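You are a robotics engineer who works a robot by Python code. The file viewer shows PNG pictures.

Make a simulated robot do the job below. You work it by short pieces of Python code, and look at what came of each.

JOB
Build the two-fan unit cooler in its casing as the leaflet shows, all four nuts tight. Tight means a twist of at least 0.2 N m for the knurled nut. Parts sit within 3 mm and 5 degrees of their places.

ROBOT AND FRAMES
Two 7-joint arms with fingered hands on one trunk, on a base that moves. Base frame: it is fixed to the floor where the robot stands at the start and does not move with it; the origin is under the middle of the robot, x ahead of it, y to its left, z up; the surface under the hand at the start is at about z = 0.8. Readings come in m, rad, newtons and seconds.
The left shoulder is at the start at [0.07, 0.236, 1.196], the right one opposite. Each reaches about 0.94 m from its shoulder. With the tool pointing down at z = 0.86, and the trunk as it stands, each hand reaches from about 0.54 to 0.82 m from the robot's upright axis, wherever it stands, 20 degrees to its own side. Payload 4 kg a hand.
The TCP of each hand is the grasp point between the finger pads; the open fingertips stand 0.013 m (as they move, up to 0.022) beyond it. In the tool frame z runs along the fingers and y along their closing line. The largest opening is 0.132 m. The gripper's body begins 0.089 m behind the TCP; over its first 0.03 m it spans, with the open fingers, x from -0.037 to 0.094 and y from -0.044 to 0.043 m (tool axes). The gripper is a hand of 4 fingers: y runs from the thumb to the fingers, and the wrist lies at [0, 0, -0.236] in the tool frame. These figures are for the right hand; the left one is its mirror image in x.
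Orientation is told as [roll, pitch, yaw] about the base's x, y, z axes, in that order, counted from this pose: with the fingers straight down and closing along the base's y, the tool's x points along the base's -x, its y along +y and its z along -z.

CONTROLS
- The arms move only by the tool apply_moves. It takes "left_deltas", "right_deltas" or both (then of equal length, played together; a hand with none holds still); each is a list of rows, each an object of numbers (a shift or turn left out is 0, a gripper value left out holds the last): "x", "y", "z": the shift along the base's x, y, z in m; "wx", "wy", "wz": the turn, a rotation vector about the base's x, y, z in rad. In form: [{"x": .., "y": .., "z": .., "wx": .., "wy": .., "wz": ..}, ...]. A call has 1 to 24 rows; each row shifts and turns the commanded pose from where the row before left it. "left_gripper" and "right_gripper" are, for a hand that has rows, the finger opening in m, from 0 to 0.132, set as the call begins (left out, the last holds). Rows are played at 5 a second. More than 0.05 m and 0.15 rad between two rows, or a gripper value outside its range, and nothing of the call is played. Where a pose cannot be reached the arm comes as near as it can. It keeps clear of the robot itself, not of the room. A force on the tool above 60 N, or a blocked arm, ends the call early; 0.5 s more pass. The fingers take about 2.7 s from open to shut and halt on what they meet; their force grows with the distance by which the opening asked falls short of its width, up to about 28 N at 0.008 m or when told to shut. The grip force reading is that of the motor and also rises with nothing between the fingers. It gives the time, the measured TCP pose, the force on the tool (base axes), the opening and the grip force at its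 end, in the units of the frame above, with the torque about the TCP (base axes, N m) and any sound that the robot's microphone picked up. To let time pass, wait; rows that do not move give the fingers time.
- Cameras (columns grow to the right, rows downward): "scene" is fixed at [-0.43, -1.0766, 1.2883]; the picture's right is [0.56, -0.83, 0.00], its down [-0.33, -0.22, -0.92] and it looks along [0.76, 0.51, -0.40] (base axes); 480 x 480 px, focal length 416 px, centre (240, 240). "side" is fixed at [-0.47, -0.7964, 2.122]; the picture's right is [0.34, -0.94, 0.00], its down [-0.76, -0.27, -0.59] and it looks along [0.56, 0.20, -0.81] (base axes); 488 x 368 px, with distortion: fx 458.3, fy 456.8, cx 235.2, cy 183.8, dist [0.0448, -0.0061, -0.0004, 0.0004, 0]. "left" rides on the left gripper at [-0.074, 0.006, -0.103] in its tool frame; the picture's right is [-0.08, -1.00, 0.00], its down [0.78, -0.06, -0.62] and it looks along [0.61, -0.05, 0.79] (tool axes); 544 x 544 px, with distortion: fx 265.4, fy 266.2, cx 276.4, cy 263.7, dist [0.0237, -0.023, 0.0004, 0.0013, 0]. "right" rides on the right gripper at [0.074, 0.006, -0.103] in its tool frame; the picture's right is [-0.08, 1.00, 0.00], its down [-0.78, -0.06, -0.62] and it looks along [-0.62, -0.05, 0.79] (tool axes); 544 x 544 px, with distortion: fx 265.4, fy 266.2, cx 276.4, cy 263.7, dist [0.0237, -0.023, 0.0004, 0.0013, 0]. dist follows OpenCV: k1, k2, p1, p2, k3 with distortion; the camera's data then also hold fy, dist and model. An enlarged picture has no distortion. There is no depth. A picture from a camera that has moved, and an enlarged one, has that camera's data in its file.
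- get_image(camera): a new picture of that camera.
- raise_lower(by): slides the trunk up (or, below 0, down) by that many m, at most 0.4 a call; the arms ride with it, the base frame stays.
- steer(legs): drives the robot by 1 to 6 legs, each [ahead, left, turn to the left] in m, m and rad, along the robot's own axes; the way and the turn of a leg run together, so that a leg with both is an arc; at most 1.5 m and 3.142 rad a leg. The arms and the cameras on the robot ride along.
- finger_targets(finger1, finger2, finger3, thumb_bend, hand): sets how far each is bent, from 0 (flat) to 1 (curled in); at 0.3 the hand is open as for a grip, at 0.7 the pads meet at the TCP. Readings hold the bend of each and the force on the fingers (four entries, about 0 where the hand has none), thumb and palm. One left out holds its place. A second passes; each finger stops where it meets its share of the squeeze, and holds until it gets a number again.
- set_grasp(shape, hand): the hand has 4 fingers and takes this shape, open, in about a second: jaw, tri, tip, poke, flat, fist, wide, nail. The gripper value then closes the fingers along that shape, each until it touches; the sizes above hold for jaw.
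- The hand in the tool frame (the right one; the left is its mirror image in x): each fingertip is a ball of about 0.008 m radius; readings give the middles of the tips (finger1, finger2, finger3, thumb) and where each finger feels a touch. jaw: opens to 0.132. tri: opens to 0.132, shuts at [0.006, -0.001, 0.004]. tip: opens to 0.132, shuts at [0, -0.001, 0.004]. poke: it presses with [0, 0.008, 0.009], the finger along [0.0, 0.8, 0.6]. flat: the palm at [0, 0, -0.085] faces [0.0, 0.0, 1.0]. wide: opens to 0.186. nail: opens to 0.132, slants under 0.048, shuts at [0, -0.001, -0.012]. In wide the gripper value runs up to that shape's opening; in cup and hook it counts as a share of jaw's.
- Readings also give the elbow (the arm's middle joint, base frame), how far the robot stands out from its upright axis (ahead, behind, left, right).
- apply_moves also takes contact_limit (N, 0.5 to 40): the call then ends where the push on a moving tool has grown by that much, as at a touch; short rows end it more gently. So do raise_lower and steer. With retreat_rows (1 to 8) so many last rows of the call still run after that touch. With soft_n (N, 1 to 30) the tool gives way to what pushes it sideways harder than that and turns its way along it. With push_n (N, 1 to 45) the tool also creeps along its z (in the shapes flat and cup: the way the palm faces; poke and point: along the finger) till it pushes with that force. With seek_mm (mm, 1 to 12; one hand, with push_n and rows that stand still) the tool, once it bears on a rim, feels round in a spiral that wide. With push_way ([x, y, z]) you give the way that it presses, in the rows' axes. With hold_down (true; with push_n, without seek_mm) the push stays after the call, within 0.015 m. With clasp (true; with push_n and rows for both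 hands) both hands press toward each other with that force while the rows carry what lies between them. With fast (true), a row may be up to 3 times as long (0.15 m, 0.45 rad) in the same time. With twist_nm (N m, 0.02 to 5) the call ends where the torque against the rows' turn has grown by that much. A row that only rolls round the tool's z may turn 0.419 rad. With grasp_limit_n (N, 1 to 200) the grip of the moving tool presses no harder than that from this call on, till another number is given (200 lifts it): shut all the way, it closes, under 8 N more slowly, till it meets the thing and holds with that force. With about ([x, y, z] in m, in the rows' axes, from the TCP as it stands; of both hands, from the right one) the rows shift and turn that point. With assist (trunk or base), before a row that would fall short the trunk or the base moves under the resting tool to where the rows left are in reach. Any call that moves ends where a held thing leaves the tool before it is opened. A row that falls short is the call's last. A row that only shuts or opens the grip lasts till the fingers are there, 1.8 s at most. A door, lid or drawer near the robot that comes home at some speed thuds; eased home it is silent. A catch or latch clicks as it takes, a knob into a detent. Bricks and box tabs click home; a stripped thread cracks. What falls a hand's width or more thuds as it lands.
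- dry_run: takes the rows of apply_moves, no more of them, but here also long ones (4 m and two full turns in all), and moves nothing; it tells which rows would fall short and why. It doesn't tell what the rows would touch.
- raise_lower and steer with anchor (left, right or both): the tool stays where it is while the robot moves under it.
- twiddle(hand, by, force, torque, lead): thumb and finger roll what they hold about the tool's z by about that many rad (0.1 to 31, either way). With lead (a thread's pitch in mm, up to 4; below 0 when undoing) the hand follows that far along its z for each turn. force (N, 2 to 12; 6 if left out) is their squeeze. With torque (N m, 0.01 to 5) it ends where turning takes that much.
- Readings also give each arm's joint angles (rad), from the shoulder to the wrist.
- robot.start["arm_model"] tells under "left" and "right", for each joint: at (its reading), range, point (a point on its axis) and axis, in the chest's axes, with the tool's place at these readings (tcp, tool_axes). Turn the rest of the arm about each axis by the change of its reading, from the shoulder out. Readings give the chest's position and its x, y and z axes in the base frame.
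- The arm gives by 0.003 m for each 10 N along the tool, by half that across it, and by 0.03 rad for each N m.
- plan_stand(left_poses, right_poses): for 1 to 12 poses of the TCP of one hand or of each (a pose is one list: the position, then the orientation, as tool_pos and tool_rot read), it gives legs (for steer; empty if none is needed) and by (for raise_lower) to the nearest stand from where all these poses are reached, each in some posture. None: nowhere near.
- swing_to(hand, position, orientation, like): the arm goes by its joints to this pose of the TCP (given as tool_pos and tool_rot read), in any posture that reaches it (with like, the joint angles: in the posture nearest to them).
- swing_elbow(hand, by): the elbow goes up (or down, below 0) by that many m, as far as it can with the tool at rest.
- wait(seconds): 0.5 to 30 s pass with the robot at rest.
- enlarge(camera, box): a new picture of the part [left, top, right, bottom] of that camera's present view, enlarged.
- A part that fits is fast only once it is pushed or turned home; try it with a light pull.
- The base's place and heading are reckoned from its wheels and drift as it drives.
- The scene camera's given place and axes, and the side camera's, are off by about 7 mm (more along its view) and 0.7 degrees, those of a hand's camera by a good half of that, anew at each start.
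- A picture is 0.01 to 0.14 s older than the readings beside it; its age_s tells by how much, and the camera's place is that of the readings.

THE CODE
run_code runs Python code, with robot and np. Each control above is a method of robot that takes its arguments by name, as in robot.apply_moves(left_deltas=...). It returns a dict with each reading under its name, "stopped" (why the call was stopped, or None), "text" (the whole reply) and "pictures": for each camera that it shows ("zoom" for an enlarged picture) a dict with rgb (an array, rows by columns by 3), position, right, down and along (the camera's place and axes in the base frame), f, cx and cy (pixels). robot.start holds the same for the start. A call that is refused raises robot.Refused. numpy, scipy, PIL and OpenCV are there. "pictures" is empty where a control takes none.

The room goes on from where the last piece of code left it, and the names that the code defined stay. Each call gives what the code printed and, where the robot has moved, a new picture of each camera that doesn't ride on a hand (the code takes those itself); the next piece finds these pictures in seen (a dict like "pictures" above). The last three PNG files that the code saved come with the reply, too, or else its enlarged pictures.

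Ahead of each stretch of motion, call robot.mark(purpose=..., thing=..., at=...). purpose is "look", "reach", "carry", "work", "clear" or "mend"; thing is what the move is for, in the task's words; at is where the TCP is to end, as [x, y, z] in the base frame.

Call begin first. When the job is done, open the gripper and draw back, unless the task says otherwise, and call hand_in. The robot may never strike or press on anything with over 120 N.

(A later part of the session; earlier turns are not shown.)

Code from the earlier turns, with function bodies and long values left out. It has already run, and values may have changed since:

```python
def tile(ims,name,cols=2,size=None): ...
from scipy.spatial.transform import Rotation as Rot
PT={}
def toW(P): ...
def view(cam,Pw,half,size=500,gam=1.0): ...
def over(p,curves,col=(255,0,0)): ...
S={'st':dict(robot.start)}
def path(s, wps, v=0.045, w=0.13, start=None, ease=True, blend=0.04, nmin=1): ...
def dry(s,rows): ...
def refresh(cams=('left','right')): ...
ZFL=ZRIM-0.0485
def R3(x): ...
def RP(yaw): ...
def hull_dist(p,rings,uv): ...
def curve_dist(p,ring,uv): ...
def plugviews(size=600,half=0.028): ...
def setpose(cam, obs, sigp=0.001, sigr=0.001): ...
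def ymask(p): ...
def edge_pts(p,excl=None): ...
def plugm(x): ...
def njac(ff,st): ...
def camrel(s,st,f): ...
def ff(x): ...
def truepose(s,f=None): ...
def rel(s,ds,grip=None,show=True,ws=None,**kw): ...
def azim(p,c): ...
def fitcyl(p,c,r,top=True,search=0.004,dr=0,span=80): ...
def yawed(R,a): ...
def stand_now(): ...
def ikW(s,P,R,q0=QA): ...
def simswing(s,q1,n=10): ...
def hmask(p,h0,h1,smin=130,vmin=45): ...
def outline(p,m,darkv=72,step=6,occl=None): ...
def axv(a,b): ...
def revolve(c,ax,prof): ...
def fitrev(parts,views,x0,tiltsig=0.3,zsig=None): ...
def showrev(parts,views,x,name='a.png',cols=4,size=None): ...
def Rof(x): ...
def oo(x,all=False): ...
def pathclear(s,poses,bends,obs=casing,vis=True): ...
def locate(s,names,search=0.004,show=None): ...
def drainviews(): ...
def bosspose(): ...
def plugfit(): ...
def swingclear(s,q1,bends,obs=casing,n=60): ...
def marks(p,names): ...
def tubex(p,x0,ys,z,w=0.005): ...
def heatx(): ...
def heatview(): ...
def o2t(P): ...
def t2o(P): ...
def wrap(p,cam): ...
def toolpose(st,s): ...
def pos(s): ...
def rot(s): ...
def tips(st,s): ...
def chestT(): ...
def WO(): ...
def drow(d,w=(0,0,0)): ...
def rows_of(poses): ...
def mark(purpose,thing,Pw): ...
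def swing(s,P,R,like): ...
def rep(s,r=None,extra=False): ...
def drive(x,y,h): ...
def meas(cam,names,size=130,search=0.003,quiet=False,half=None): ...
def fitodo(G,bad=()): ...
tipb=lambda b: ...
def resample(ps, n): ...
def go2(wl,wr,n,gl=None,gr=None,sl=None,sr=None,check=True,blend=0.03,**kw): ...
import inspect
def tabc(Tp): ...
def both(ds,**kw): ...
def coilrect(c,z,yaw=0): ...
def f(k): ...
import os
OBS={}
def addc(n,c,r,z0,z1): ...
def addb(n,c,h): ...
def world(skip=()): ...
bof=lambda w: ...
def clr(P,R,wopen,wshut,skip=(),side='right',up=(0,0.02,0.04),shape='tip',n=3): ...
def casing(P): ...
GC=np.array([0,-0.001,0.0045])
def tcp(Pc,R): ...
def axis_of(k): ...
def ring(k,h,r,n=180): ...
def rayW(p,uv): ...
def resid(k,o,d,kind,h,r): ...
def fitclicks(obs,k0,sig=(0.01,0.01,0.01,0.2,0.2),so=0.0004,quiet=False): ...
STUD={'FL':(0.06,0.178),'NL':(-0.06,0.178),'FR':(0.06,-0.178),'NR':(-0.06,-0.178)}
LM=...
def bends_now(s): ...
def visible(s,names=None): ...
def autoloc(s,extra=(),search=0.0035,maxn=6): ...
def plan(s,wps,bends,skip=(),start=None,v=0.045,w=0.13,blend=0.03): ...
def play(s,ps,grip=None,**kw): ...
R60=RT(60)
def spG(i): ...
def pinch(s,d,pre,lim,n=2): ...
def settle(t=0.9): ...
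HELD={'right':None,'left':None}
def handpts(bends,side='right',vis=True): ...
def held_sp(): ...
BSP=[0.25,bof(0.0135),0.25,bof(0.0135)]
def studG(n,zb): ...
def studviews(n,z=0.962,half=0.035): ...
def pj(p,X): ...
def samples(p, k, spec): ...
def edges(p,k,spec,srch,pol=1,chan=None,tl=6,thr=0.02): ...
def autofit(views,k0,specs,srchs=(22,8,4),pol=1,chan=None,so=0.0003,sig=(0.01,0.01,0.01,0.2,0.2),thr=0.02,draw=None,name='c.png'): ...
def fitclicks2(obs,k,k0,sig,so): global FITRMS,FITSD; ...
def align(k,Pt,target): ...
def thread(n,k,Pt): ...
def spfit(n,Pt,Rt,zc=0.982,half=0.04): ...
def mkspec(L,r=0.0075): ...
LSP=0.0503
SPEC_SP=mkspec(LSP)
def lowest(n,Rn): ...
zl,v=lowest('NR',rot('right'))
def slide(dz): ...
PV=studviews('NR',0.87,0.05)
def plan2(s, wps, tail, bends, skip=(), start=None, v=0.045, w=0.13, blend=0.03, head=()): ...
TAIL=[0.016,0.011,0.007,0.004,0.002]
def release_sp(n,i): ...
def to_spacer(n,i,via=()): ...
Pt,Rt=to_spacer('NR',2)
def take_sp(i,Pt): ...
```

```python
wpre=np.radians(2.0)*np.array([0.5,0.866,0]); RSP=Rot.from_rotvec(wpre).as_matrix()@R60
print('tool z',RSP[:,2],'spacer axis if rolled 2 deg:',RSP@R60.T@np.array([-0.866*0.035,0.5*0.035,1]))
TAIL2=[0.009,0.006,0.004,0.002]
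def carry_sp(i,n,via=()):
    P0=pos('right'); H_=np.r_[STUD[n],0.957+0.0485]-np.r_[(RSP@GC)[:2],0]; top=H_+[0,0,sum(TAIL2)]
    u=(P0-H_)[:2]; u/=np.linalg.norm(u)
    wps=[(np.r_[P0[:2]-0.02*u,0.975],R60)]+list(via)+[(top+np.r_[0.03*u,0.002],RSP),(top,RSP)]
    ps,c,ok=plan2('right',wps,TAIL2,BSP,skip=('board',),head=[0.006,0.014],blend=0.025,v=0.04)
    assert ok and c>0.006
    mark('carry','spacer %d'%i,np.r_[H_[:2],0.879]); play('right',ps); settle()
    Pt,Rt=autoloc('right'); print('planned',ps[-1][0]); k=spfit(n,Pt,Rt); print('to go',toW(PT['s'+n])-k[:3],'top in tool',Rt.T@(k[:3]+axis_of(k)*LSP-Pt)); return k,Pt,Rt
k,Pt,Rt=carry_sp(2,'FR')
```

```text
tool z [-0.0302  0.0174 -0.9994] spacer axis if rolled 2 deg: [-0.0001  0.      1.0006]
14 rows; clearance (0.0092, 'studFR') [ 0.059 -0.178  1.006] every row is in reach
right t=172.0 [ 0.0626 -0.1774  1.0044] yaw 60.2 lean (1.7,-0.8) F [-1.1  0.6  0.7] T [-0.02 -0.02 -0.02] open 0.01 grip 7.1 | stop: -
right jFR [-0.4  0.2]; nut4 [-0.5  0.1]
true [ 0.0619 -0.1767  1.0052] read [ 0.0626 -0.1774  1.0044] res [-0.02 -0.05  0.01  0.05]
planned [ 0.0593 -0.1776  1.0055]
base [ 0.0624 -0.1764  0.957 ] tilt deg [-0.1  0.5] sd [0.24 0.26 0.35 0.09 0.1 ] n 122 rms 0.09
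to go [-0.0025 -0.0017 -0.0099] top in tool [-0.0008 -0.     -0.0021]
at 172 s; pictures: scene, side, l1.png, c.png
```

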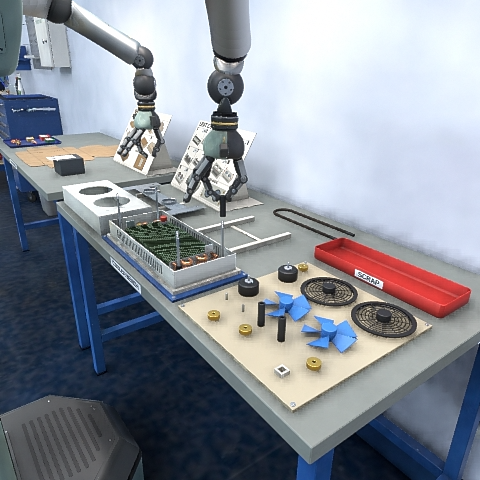

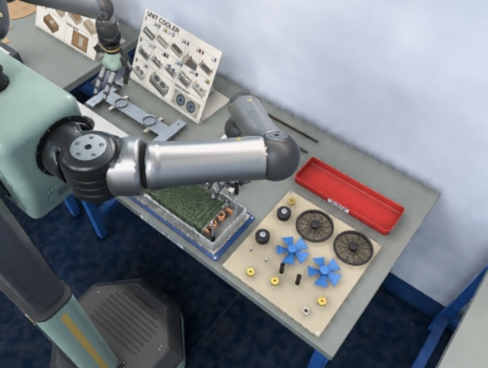

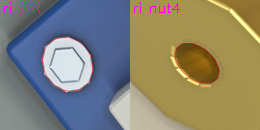

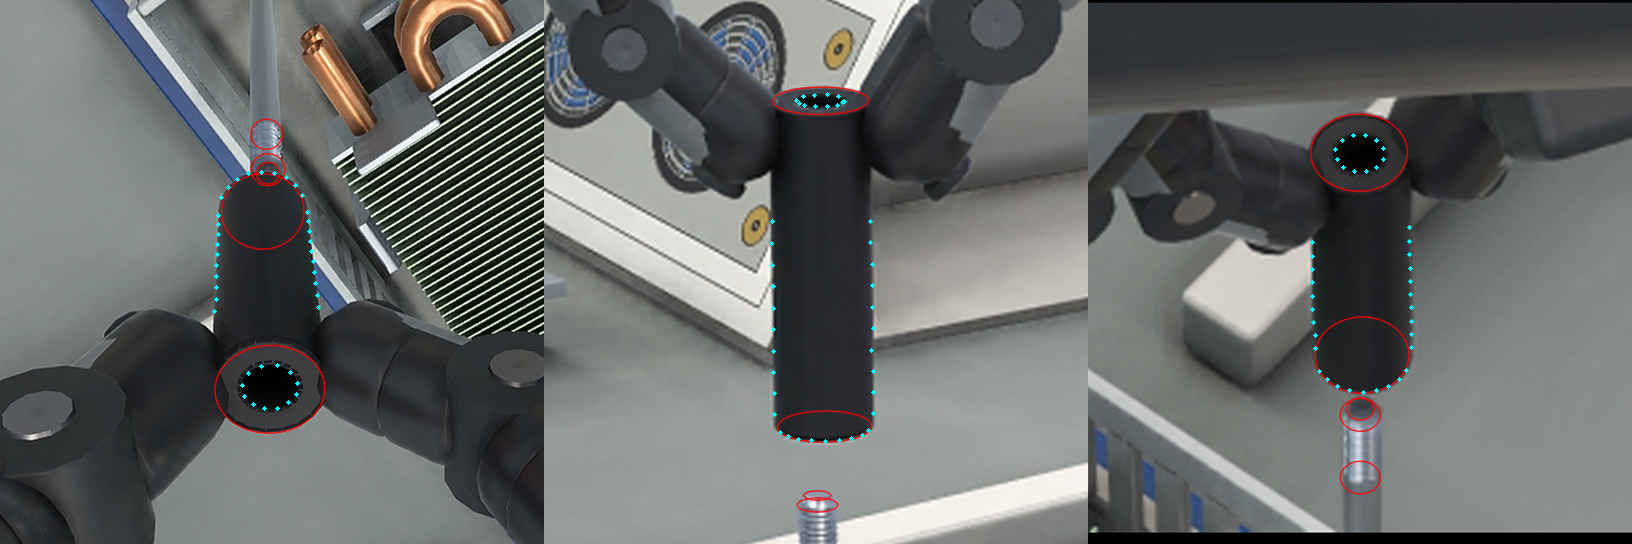

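```python
def approach(n,k,Pt,f=1.0,zt=0.950):
    d,w=align(k,Pt,np.r_[toW(PT['s'+n])[:2],zt]); d[:2]*=f
    if np.linalg.norm(w)<0.015: d=np.r_[(toW(PT['s'+n])-k[:3])[:2]*f,zt-k[2]]; w=w*0
    rel('right',[d*[0.6,0.6,0.4],d*[0.4,0.4,0.4],d*[0,0,0.2]],ws=[w*0.6,w*0.4,w*0]); settle()
    P2,R2=autoloc('right'); k2=spfit(n,P2,R2,zc=0.975); print('cmd',d,'base moved',k2[:3]-k[:3],'to go',toW(PT['s'+n])-k2[:3]); return k2,P2,R2
k,Pt,Rt=approach('FR',k,Pt,f=0.8)
```

```text
right t=172.8 [ 0.0588 -0.1778  0.9988] yaw 60.2 lean (1.7,-0.9) F [-0.8  0.5 -0.5] T [0. 0. 0.] open 0.01 grip 7.6 | stop: -
right jFR [-0.3 -0.8]; nut4 [-0.1 -0.7]
true [ 0.0592 -0.1769  0.9978] read [ 0.0588 -0.1778  0.9988] res [ 0.    0.07  0.   -0.06]
base [ 0.0599 -0.1769  0.9499] tilt deg [-0.2  0.5] sd [0.25 0.26 0.37 0.09 0.11] n 123 rms 0.11
cmd [-0.002  -0.0013 -0.007 ] base moved [-0.0025 -0.0005 -0.0071] to go [-0.     -0.0012 -0.0029]
at 173 s; pictures: scene, side, l1.png, c.png
```

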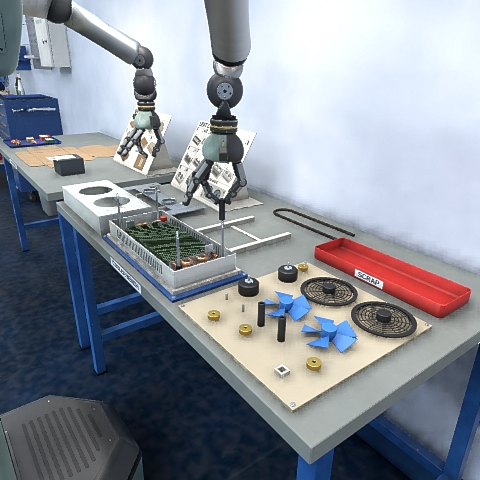

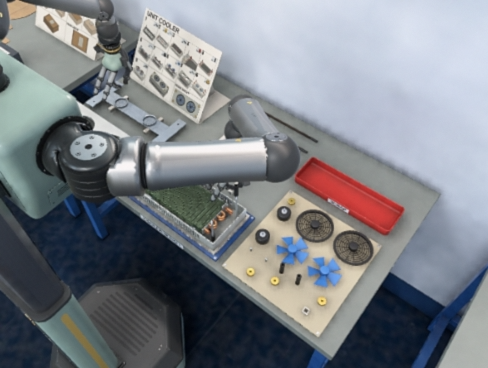

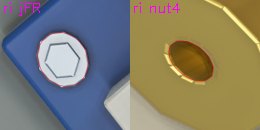

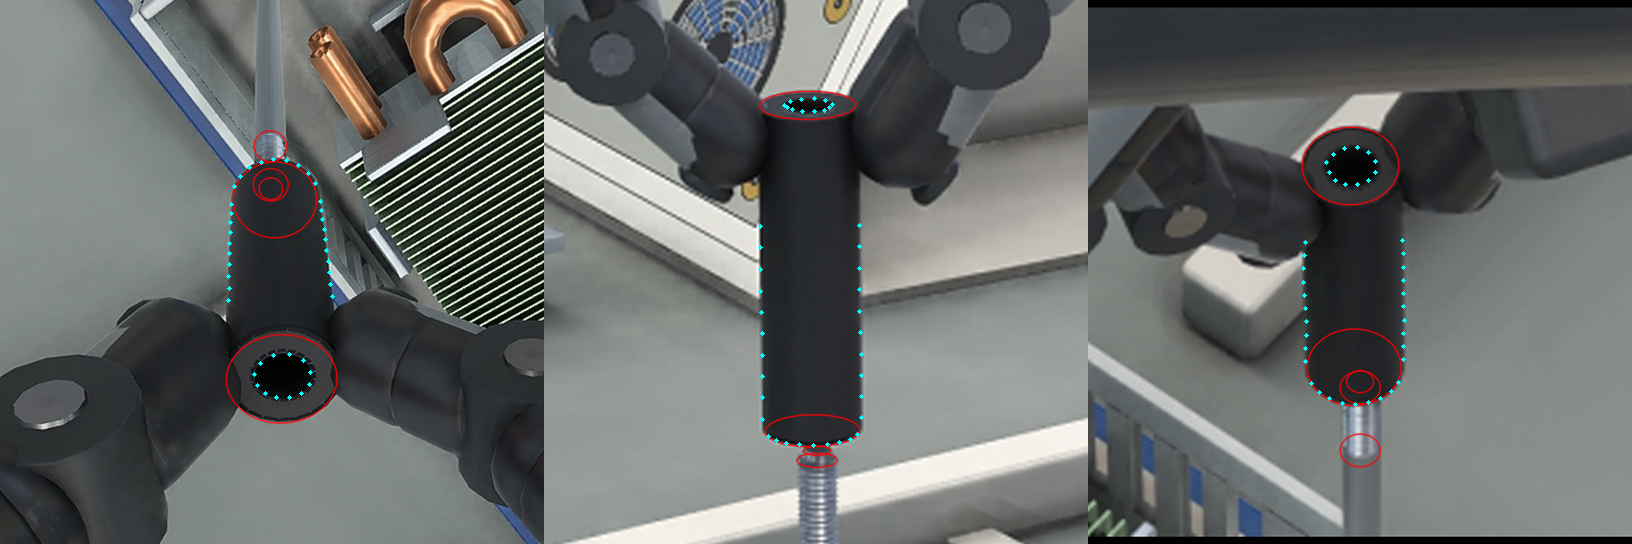

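```python
def insert(n,k,Pt):
    d=np.r_[(toW(PT['s'+n])-k[:3])[:2],0]
    ds=[d+[0,0,-0.0005],(0,0,-0.001),(0,0,-0.0015),(0,0,-0.002),(0,0,-0.003),(0,0,-0.004),(0,0,-0.005)]
    r=rel('right',ds,contact_limit=3.5)
    if r['stopped']: return False
    z=Pt[2]+sum(x[2] for x in ds); zl,v=lowest(n,rot('right')); print('z',z,'->',zl+0.0005,v); slide(z-zl-0.0005); return True
ok=insert('FR',k,Pt); settle(0.5)
tile([p['rgb'] for p in studviews('FR',0.87 if ok else 0.955,0.05)],'c.png',3)
```

```text
right t=174.7 [ 0.0588 -0.1791  0.981 ] yaw 60.0 lean (1.8,-0.8) F [ 0.   0.  -0.3] T [-0.01  0.01 -0.01] open 0.01 grip 7.6 | stop: -
z 0.9807952656564679 -> 0.8810000000000012 ('wallF', np.float64(2.8))
right t=177.4 [ 0.0594 -0.1802  0.8805] yaw 60.0 lean (1.8,-1.0) F [-0.1 -0.3 -1.1] T [ 0.04  0.01 -0.02] open 0.01 grip 7.5 | stop: -
   q [1.31, 0.76, -2.02, 1.61, -0.95, -0.18, -0.21] cz 1.4454 ff [0.1, 6.4, 0.0, 0.0, 6.3, 0.0] tips(mm) [[23.2, 80.9, 3.0], [-0.4, 12.0, 5.1], [-22.8, 77.8, 3.5], [-0.2, -15.5, 2.7]]
   touch [None, [-0.1, 7.4, 4.5], None, [-0.1, -7.3, 4.1]]
at 177 s; pictures: scene, side, c.png
```

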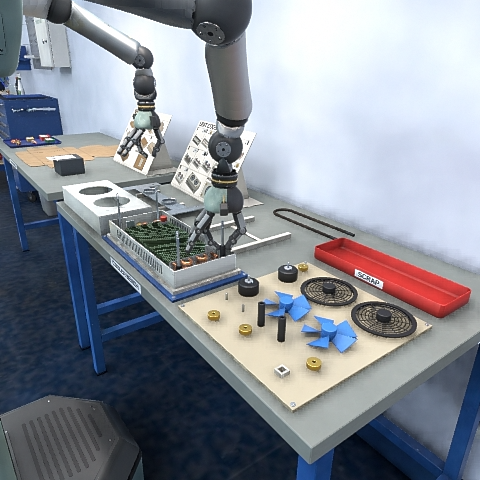

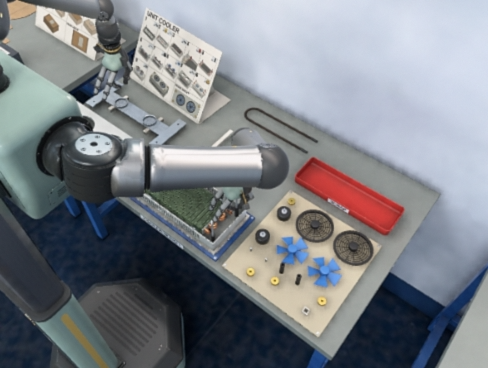

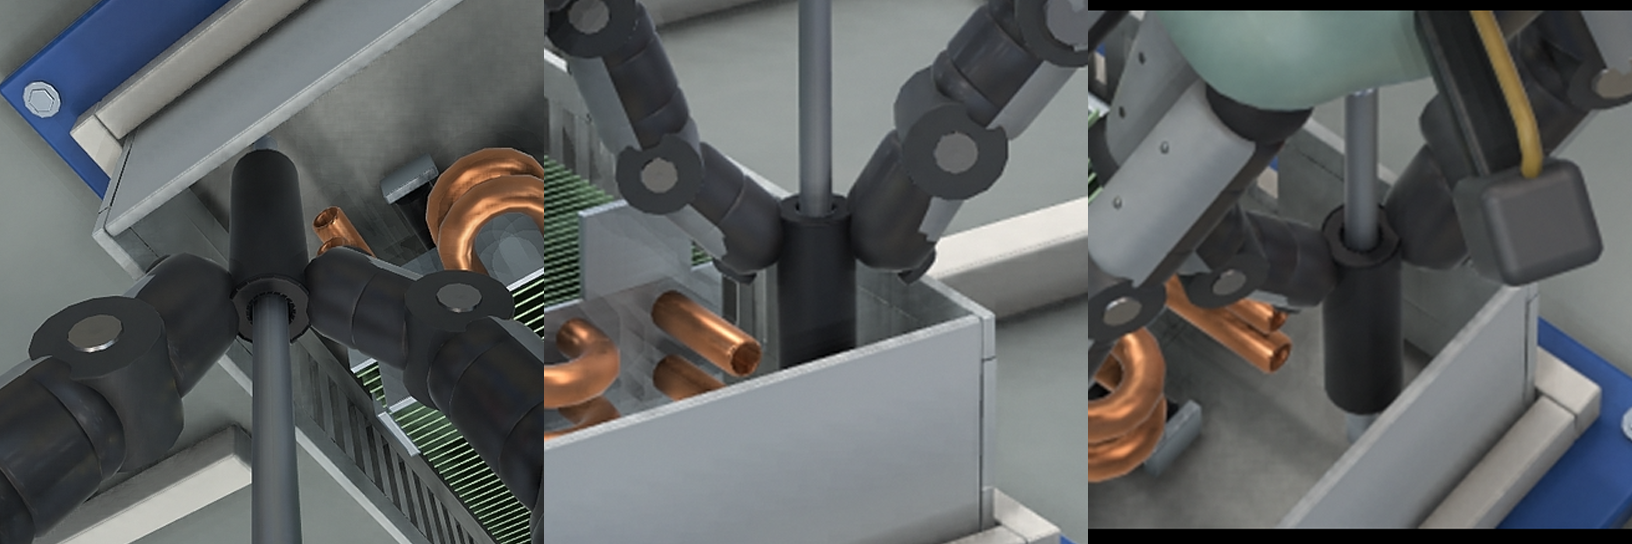

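```python
def to_spacer(n,i,via=()):
    R0=rot('right'); P0=pos('right').copy(); P0[:2]=0.5*(P0[:2]+np.array(STUD[n])-(R0@GC)[:2]); G=spG(i); tail=[0.018,0.013,0.009,0.006,0.003,0.001]; top=G+[0,0,0.0015+sum(tail)]
    wps=[(np.r_[P0[:2],0.978],R0)]+list(via)+[(np.r_[G[:2]+0.3*(P0[:2]-G[:2])/max(np.linalg.norm(P0[:2]-G[:2])/0.1,1),0.96],R60),(top,R60)]
    ps,c,ok=plan2('right',wps,tail,tipb(bof(0.024)),skip=('sp%d'%i,'spF'+n),blend=0.02,start=(P0,R0))
    c2=pathclear('right',ps[2:],tipb(bof(0.027)),obs=world(('sp%d'%i,'stud'+n,'spF'+n))); print(c2)
    assert ok and c>0.002 and c2[0]>0.007
    mark('reach','spacer %d'%i,G); play('right',ps,grip=0.026); settle()
    Pt,Rt=autoloc('right',['sp%d'%i]); print('planned',ps[-1][0],'to go (tool)',Rt.T@(G-Pt)); return Pt,Rt
def take_sp(i,Pt,Rt):
    d=spG(i)-Pt; e=Rt.T@d
    if abs(e[0])>0.0014: 
        rel('right',[d*0.85,(0,0,0)],grip=0.020,show=False); settle(0.6); Pt,Rt=autoloc('right',['sp%d'%i]); d=spG(i)-Pt; e=Rt.T@d; print('left',e); assert abs(e[0])<0.0016
    rows=[d,(0,0,0),(0,0,0)] if abs(e[0])>0.0005 or abs(e[2])>0.0012 or abs(e[1])>0.0012 else [(0,0,0)]
    rel('right',rows,grip=0.0,grasp_limit_n=7.5,show=False)
    if S['st']['right_gripper_force']<6: rel('right',[(0,0,0)],show=False)
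    rep('right',extra=True); LM.remove('sp%d'%i); del OBS['sp%d'%i]; HELD['right']=held_sp(); settle(0.5)
    c=toW(PT['sp%d'%i]); ks=np.r_[c[:2],0.8105,0,0]; refresh(('right',))
    tile([over(p,[ring(ks,0,0.0075),ring(ks,0.05,0.0075)]) for p in (view('right',c-[0,0,0.02],0.035,400),view('scene',c-[0,0,0.022],0.035,400))],'c.png',2)
release_sp('FR',2)
Pt,Rt=to_spacer('FR',3)
```

```text
released 0.0206 [0.0, 0.1, 0.0, 0.0, 0.0, 0.1] None
16 rows; clearance (0.009, 'studFR') [ 0.059 -0.181  0.952] every row is in reach
(0.017, 'fan1', 71, array([-0.0059, -0.4099,  0.8605]))
right t=182.3 [-0.0055 -0.41    0.8619] yaw 60.1 lean (0.2,-0.1) F [-0.3 -0.1 -0.1] T [-0.03  0.01  0.04] open 0.026 grip 0.0 | stop: -
right sp3 [-1.   0.2]; sp4 [-0.9  0.2]; nut2 [-0.6  0.2]; nut1 [-0.5  0. ]
true [-0.0064 -0.4101  0.8609] read [-0.0055 -0.41    0.8619] res [-0.16  0.    0.03  0.11  0.03 -0.03  0.08 -0.07]
planned [-0.0059 -0.4099  0.8605] to go (tool) [-0.0004 -0.0003  0.0019]
at 182 s; pictures: scene, side, l1.png
```

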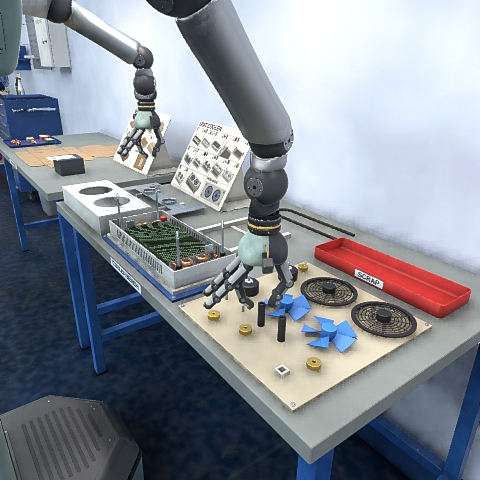

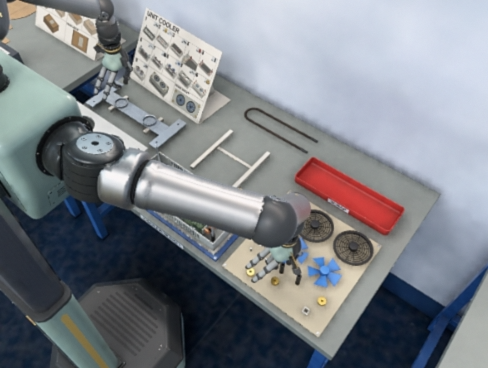

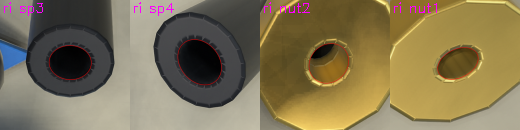

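```python
take_sp(3,Pt,Rt)
st=S['st']; tx=[t[0] for t in S['last']['right_touch'] if t is not None]; assert st['right_gripper_force']>6 and abs(np.mean(tx))<0.002,tx
os.replace('c.png','b.png')
def carry_sp(i,n,via=(),start=None):
    P0=pos('right') if start is None else start; H_=np.r_[STUD[n],0.956+0.0485]-np.r_[(RSP@GC)[:2],0]; tl=[0.008,0.006,0.004,0.002,0.001]; top=H_+[0,0,sum(tl)]
    u=((via[-1][0] if via else P0)-H_)[:2]; u/=np.linalg.norm(u)
    wps=[(np.r_[P0[:2]+[0,0.025],0.965],R60)]+list(via)+[(top+np.r_[0.03*u,0.002],RSP),(top,RSP)]
    ps,c,ok=plan2('right',wps,tl,BSP,skip=('board',),head=[0.006,0.014],blend=0.025,v=0.046,start=(P0,rot('right')))
    assert ok and c>0.005 and len(ps)<=25
    mark('carry','spacer %d'%i,np.r_[H_[:2],0.879]); play('right',ps); settle()
    Pt,Rt=autoloc('right'); print('planned',ps[-1][0]); k=spfit(n,Pt,Rt); print('to go',toW(PT['s'+n])-k[:3],'top in tool',Rt.T@(k[:3]+axis_of(k)*LSP-Pt)); return k,Pt,Rt
k,Pt,Rt=carry_sp(3,'FL',via=[(np.array([0.005,-0.15,1.0]),R60)],start=spG(3))
```

```text
right t=183.4 [-0.0072 -0.4111  0.8609] yaw 60.1 lean (0.2,-0.1) F [-0.1  0.6 -0.4] T [-0.01  0.01  0.  ] open 0.0093 grip 8.2 | stop: -
   q [1.25, 1.19, -2.1, 1.51, -0.74, -0.07, -0.72] cz 1.4465 ff [0.1, 2.3, 0.0, 0.0, 2.3, 0.0] tips(mm) [[22.8, 102.0, -11.6], [0.3, 13.3, 5.5], [-22.9, 102.1, -11.4], [0.7, -14.6, 4.0]]
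   meanF [ 0.3  0.1 -0. ]   touch [None, [-1.3, 7.2, 4.6], None, [1.1, -7.2, 3.8]]
23 rows; clearance (0.0082, 'studFL') [0.059 0.178 1.004] every row is in reach
right t=188.9 [0.0592 0.1774 1.0049] yaw 60.0 lean (1.8,-1.0) F [ 0.3 -1.3 -0.2] T [0.02 0.02 0.02] open 0.011 grip 7.3 | stop: -
right lidFR [ 0.6 -0. ]; lidNR [0.4 0. ]
true [0.059  0.1784 1.0049] read [0.0592 0.1774 1.0049] res [ 0.03 -0.01 -0.02  0.  ]
planned [0.0593 0.1784 1.0045]
base [0.0597 0.1787 0.9568] tilt deg [-0.6  1.1] sd [0.26 0.34 0.38 0.14 0.2 ] n 92 rms 0.09
to go [ 0.0002 -0.0008 -0.0098] top in tool [-0.0011  0.0005 -0.0022]
at 189 s; pictures: scene, side, b.png, l1.png, c.png
```

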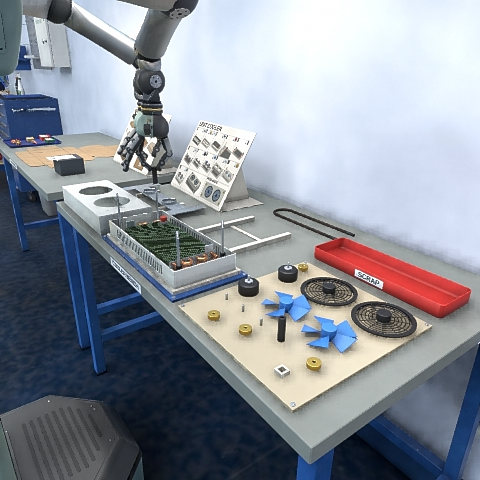

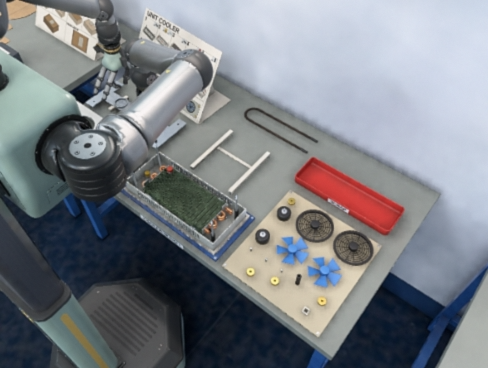

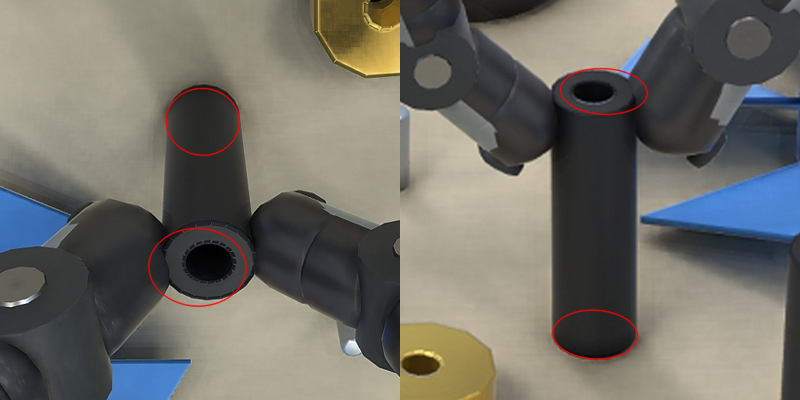

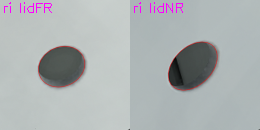

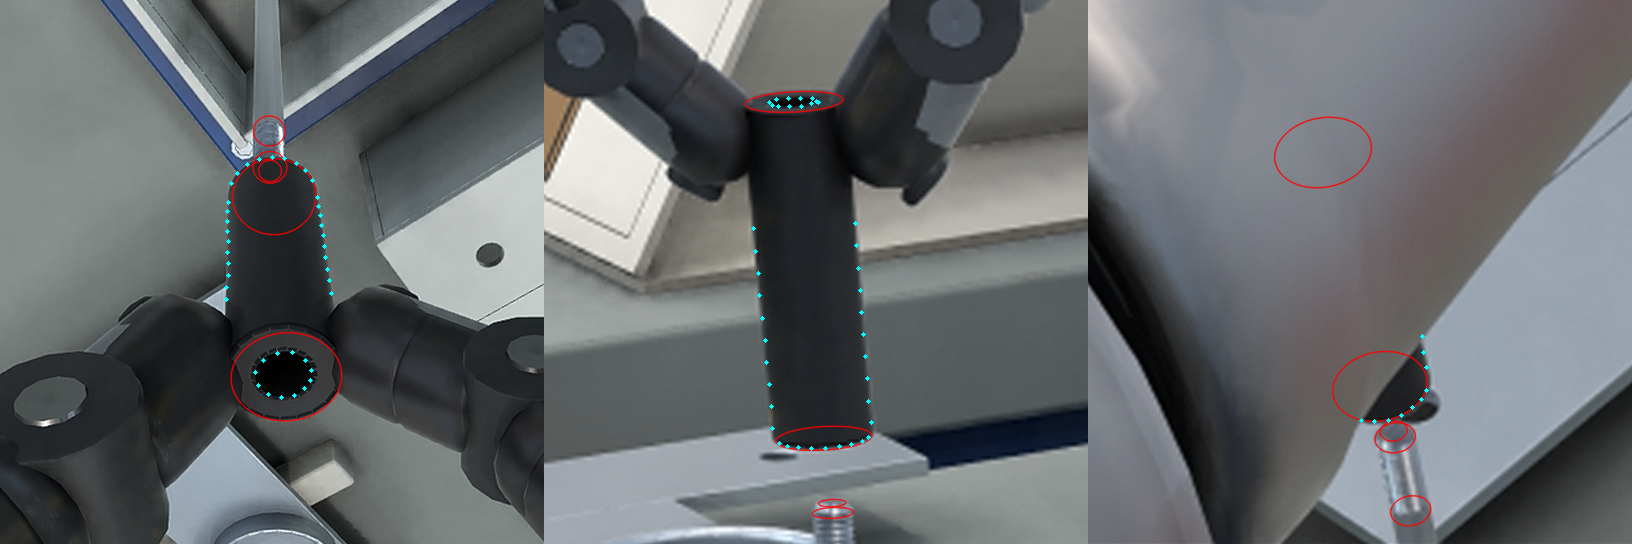

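```python
def insert2(n,k,Pt,extra=(0,0,0)):
    d,w=align(k,Pt,np.r_[toW(PT['s'+n])[:2],0.950]); d=d+extra
    ds=[d*[0.6,0.6,0.5],d*[0.4,0.4,0.5],(0,0,-0.002),(0,0,-0.0015),(0,0,-0.0015),(0,0,-0.002),(0,0,-0.003),(0,0,-0.004),(0,0,-0.005)]
    r=rel('right',ds,ws=[w*0.6,w*0.4]+[w*0]*7,contact_limit=3.5)
    if r['stopped']: return False
    z=Pt[2]+sum(x[2] for x in ds); zl,v=lowest(n,rot('right')); print('z',z,'->',zl+0.0005,v); slide(z-zl-0.0005); return True
ok=insert2('FL',k,Pt,extra=(0.0002,0,0)); settle(0.5)
tile([p['rgb'] for p in studviews('FL',0.87 if ok else 0.955,0.05)],'c.png',3)
```

```text
right t=191.1 [0.0595 0.1753 0.9792] yaw 60.0 lean (2.0,-1.9) F [-0.4 -0.1 -0.4] T [-0.02  0.02  0.02] open 0.011 grip 7.8 | stop: -
z 0.9790688792979956 -> 0.8810000000000012 ('wallF', np.float64(2.6))
right t=194.0 [0.0592 0.1756 0.8807] yaw 60.0 lean (2.0,-1.9) F [-0.7  0.1  0.1] T [ 0.02 -0.02 -0.01] open 0.011 grip 7.1 | stop: -
   q [1.3, -0.16, -2.08, 1.11, -1.01, -0.0, 0.29] cz 1.4465 ff [0.0, 6.4, 0.1, 0.1, 6.4, 0.0] tips(mm) [[22.8, 78.0, 3.9], [-0.2, 11.8, 4.9], [-22.7, 87.8, -1.0], [-0.5, -14.0, 3.0]]
   touch [None, [-0.3, 7.0, 4.4], None, [-0.4, -6.1, 2.6]]
at 194 s; pictures: scene, side, c.png
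```

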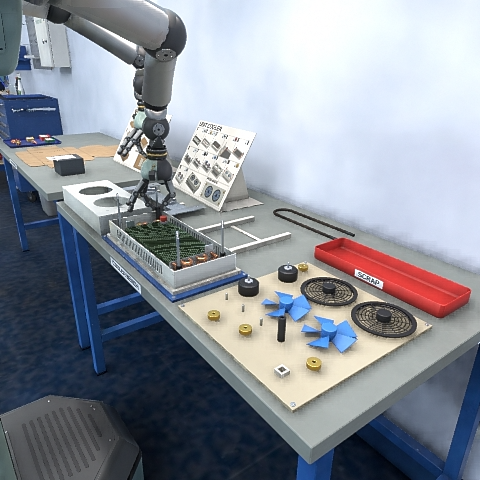

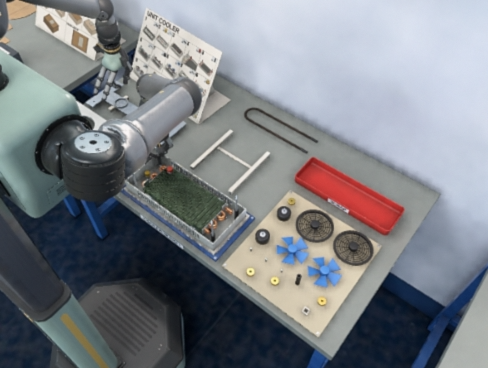

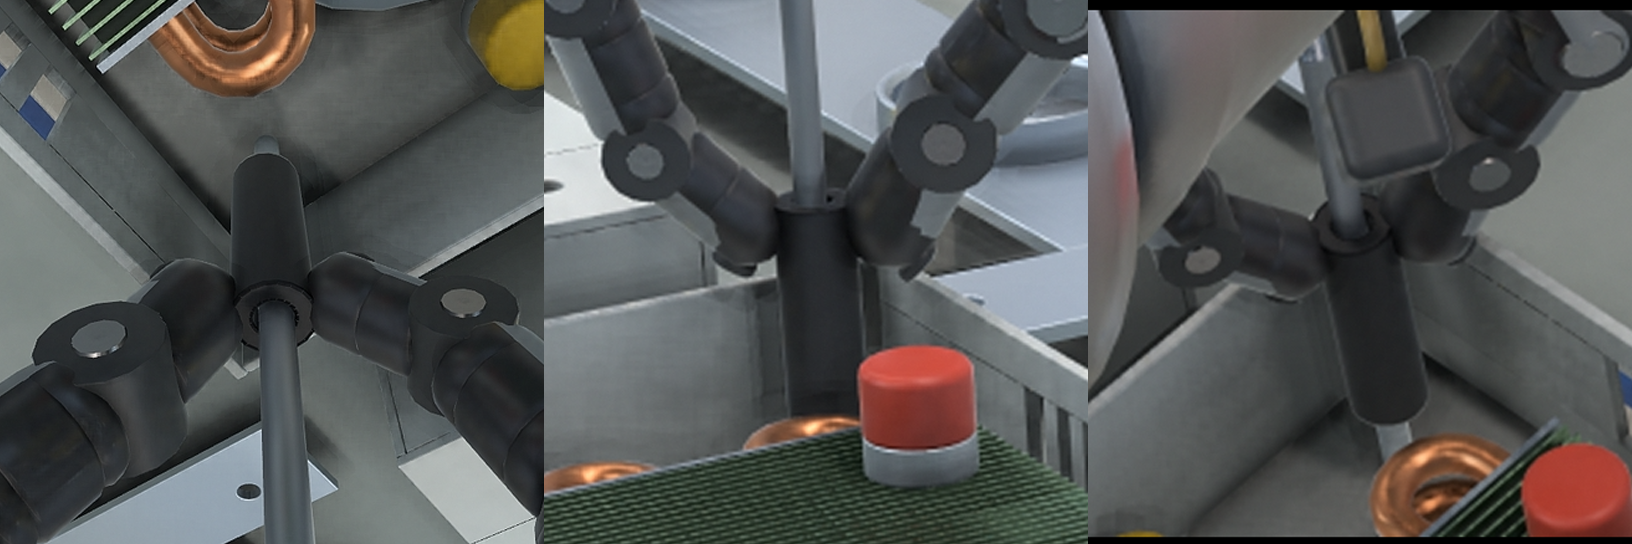

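```python
src=inspect.getsource(to_spacer).replace("blend=0.02,start","blend=0.025,v=0.0495,start").replace("assert ok and","assert len(ps)<=25 and ok and"); exec(src)
release_sp('FL',3)
Pt,Rt=to_spacer('FL',4,via=[(np.array([0.015,-0.2,0.978]),R60)])
```

```text
released 0.0204 [0.0, 0.0, 0.0, 0.2, 0.0, 0.0] None
23 rows; clearance (0.0095, 'studFL') [0.059 0.177 0.953] every row is in reach
(0.0194, 'fan2', 71, array([-0.0059, -0.4699,  0.8605]))
right t=201.2 [-0.0059 -0.4711  0.8613] yaw 60.2 lean (0.0,0.0) F [-0.6  0.3  0.5] T [0.   0.   0.03] open 0.026 grip 0.0 | stop: -
right sp4 [-0.1  0.1]; nut3 [-0.  -0.7]
true [-0.0055 -0.4711  0.8615] read [-0.0059 -0.4711  0.8613] res [-0.07  0.01  0.07 -0.01]
planned [-0.0059 -0.4699  0.8605] to go (tool) [-0.0008  0.001   0.0025]
at 201 s; pictures: scene, side, l1.png
```

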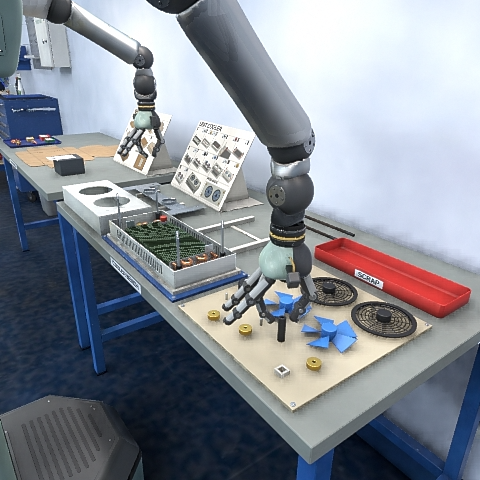

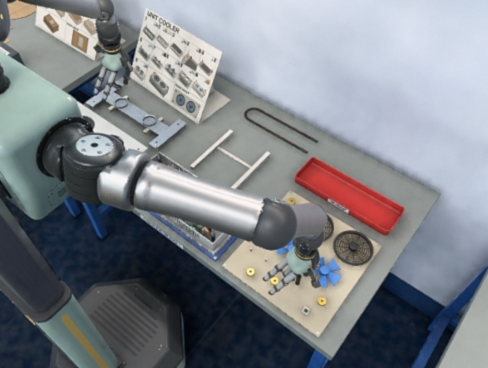

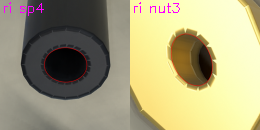

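```python
src=inspect.getsource(take_sp).replace("S['st']['right_gripper_force']<6","S['st']['right_finger forces'][1]<4"); exec(src)
take_sp(4,Pt,Rt)
tx=[t[0] for t in S['last']['right_touch'] if t is not None]; assert S['st']['right_gripper_force']>6 and abs(np.mean(tx))<0.002,tx
os.replace('c.png','b.png')
src=inspect.getsource(carry_sp).replace("v=0.046","v=0.0495").replace("tl=[0.008,0.006,0.004,0.002,0.001]","tl=[0.008,0.006,0.003,0.001]"); exec(src)
k,Pt,Rt=carry_sp(4,'NL',via=[(np.array([0.0,-0.15,1.0]),R60)],start=spG(4))
```

```text
right t=202.9 [-0.0059 -0.4701  0.859 ] yaw 60.0 lean (0.0,-0.0) F [-0.3  0.5  0.4] T [0.01 0.03 0.01] open 0.0104 grip 7.7 | stop: -
   q [1.3, 1.21, -2.17, 1.37, -0.7, 0.06, -0.82] cz 1.4429 ff [0.0, 6.4, 0.0, 0.0, 6.3, 0.0] tips(mm) [[23.5, 90.2, -1.0], [0.4, 10.9, 4.8], [-23.0, 91.3, -3.1], [0.4, -16.2, 2.9]]
   meanF [0.4 0.  0.3]   touch [None, [0.6, 5.6, 4.9], None, [0.6, -8.1, 2.6]]
22 rows; clearance (0.0082, 'studNL') [-0.061  0.178  1.005] every row is in reach
right t=208.5 [-0.0593  0.1792  1.0054] yaw 59.8 lean (1.9,-1.0) F [-1.   0.3 -0.1] T [-0.02 -0.01  0.02] open 0.0103 grip 6.9 | stop: -
right lidNR [ 0.2 -1.1]; jNL [ 0.1 -1. ]
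true [-0.0598  0.1807  1.0051] read [-0.0593  0.1792  1.0054] res [ 0.05 -0.02 -0.03  0.04]
planned [-0.0607  0.1784  1.0045]
base [-0.0595  0.1805  0.9564] tilt deg [1.4 0.8] sd [0.26 0.38 0.59 0.18 0.26] n 79 rms 0.12
to go [-0.0004 -0.0024 -0.0094] top in tool [-0.0012 -0.0011 -0.0016]
at 209 s; pictures: scene, side, b.png, l1.png, c.png
```

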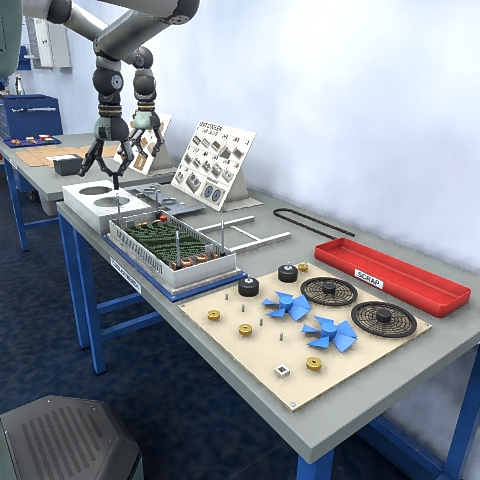

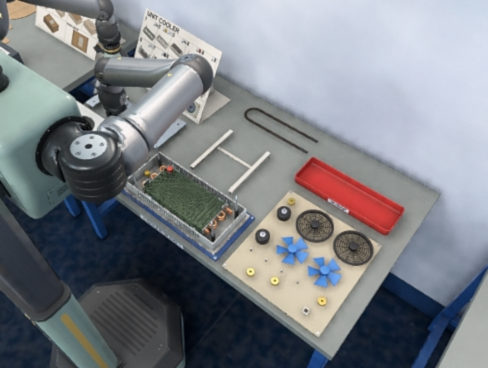

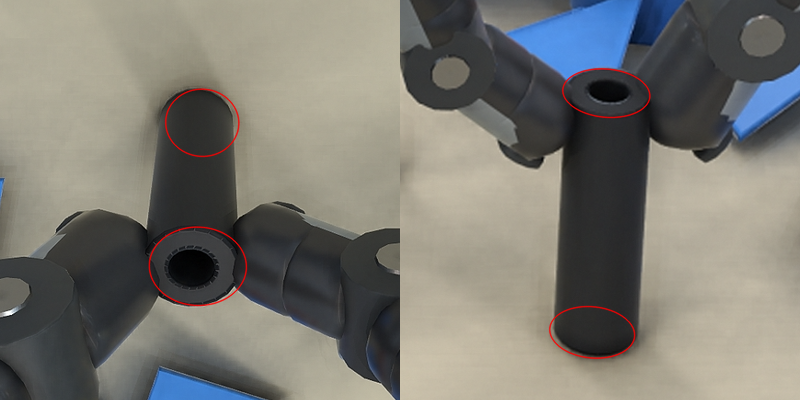

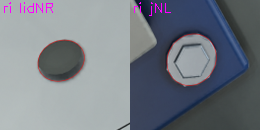

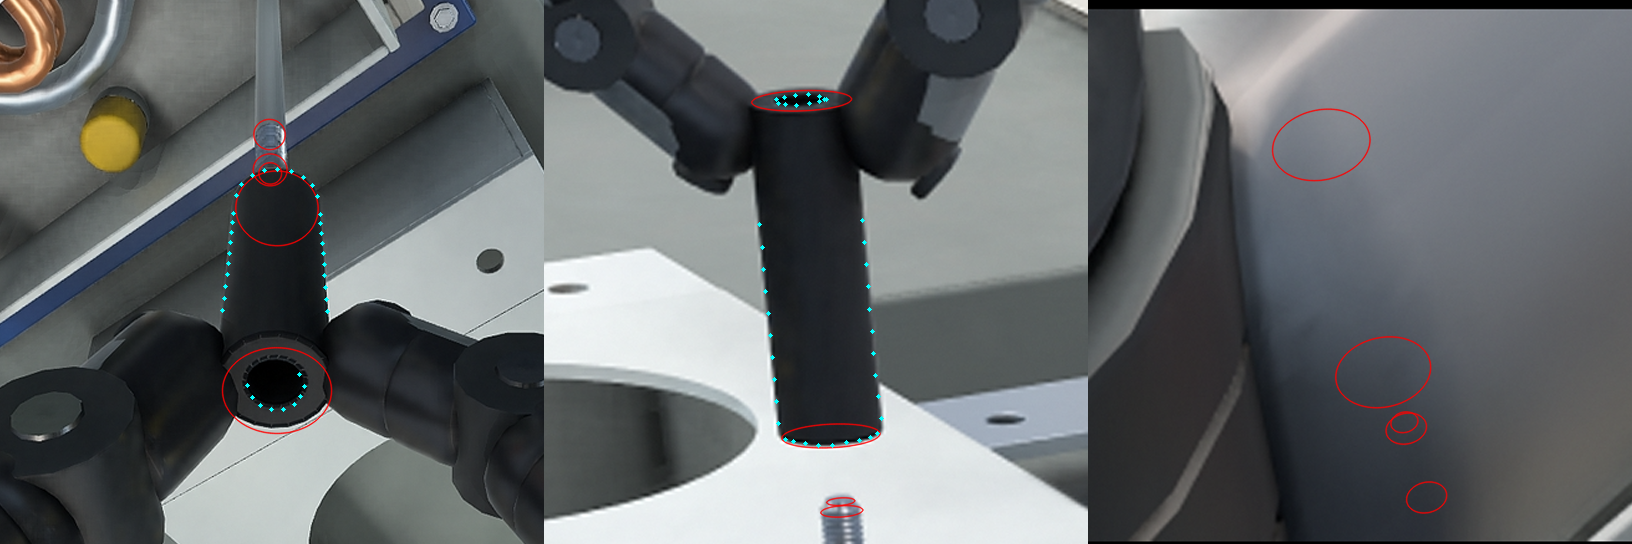

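```python
def spfit(n,Pt,Rt,zc=0.982,half=0.04):
    c=np.r_[STUD[n],zc]; PV=[view(cam,c,half,544) for cam in ('right','scene','side')]; ks=np.r_[STUD[n],0.947,0,0]
    k0=np.r_[Pt+Rt@[0,-0.001,0.048],0,0]; kw=dict(thr=0.008,sig=(0.005,0.005,0.002,0.1,0.1))
    k=autofit(PV,k0,SPEC_SP[:2],srchs=(26,12,5),**{**kw,'sig':(0.005,0.005,0.002,0.02,0.02)})
    return autofit(PV,k,SPEC_SP,srchs=(10,6,4),**kw,draw=lambda k:[ring(k,0,0.0073),ring(k,LSP,0.0073),ring(ks,0,0.002),ring(ks,-0.0015,0.003),ring(ks,-0.0163,0.003)])
k=spfit('NL',Pt,Rt); os.replace('c.png','b.png')
k,Pt,Rt=approach('NL',k,Pt,f=0.85)
```

```text
base [-0.0593  0.181   0.9564] tilt deg [ 1.1 -0.2] sd [0.28 0.44 0.48 0.4  0.59] n 55 rms 0.12
base [-0.0595  0.1806  0.9563] tilt deg [1.5 0.9] sd [0.26 0.38 0.68 0.18 0.26] n 79 rms 0.12
right t=209.5 [-0.0621  0.1771  0.9977] yaw 60.0 lean (0.7,-1.7) F [ 0.4  0.  -0.8] T [0.01 0.03 0.03] open 0.0097 grip 7.8 | stop: -
right lidNR [-0.7 -0.4]; jNL [-0.8 -0.1]
true [-0.0613  0.1771  0.9979] read [-0.0621  0.1771  0.9977] res [ 0.09  0.01 -0.1  -0.  ]
base [-0.0594  0.1775  0.9491] tilt deg [-0.8  0.4] sd [0.28 0.43 0.45 0.38 0.62] n 56 rms 0.11
base [-0.0595  0.177   0.949 ] tilt deg [-0.7  1.5] sd [0.27 0.4  0.54 0.17 0.27] n 79 rms 0.12
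cmd [-0.0014 -0.0027 -0.0063] base moved [ 0.     -0.0035 -0.0073] to go [-0.0005  0.0011 -0.002 ]
at 210 s; pictures: scene, side, b.png, l1.png, c.png
```

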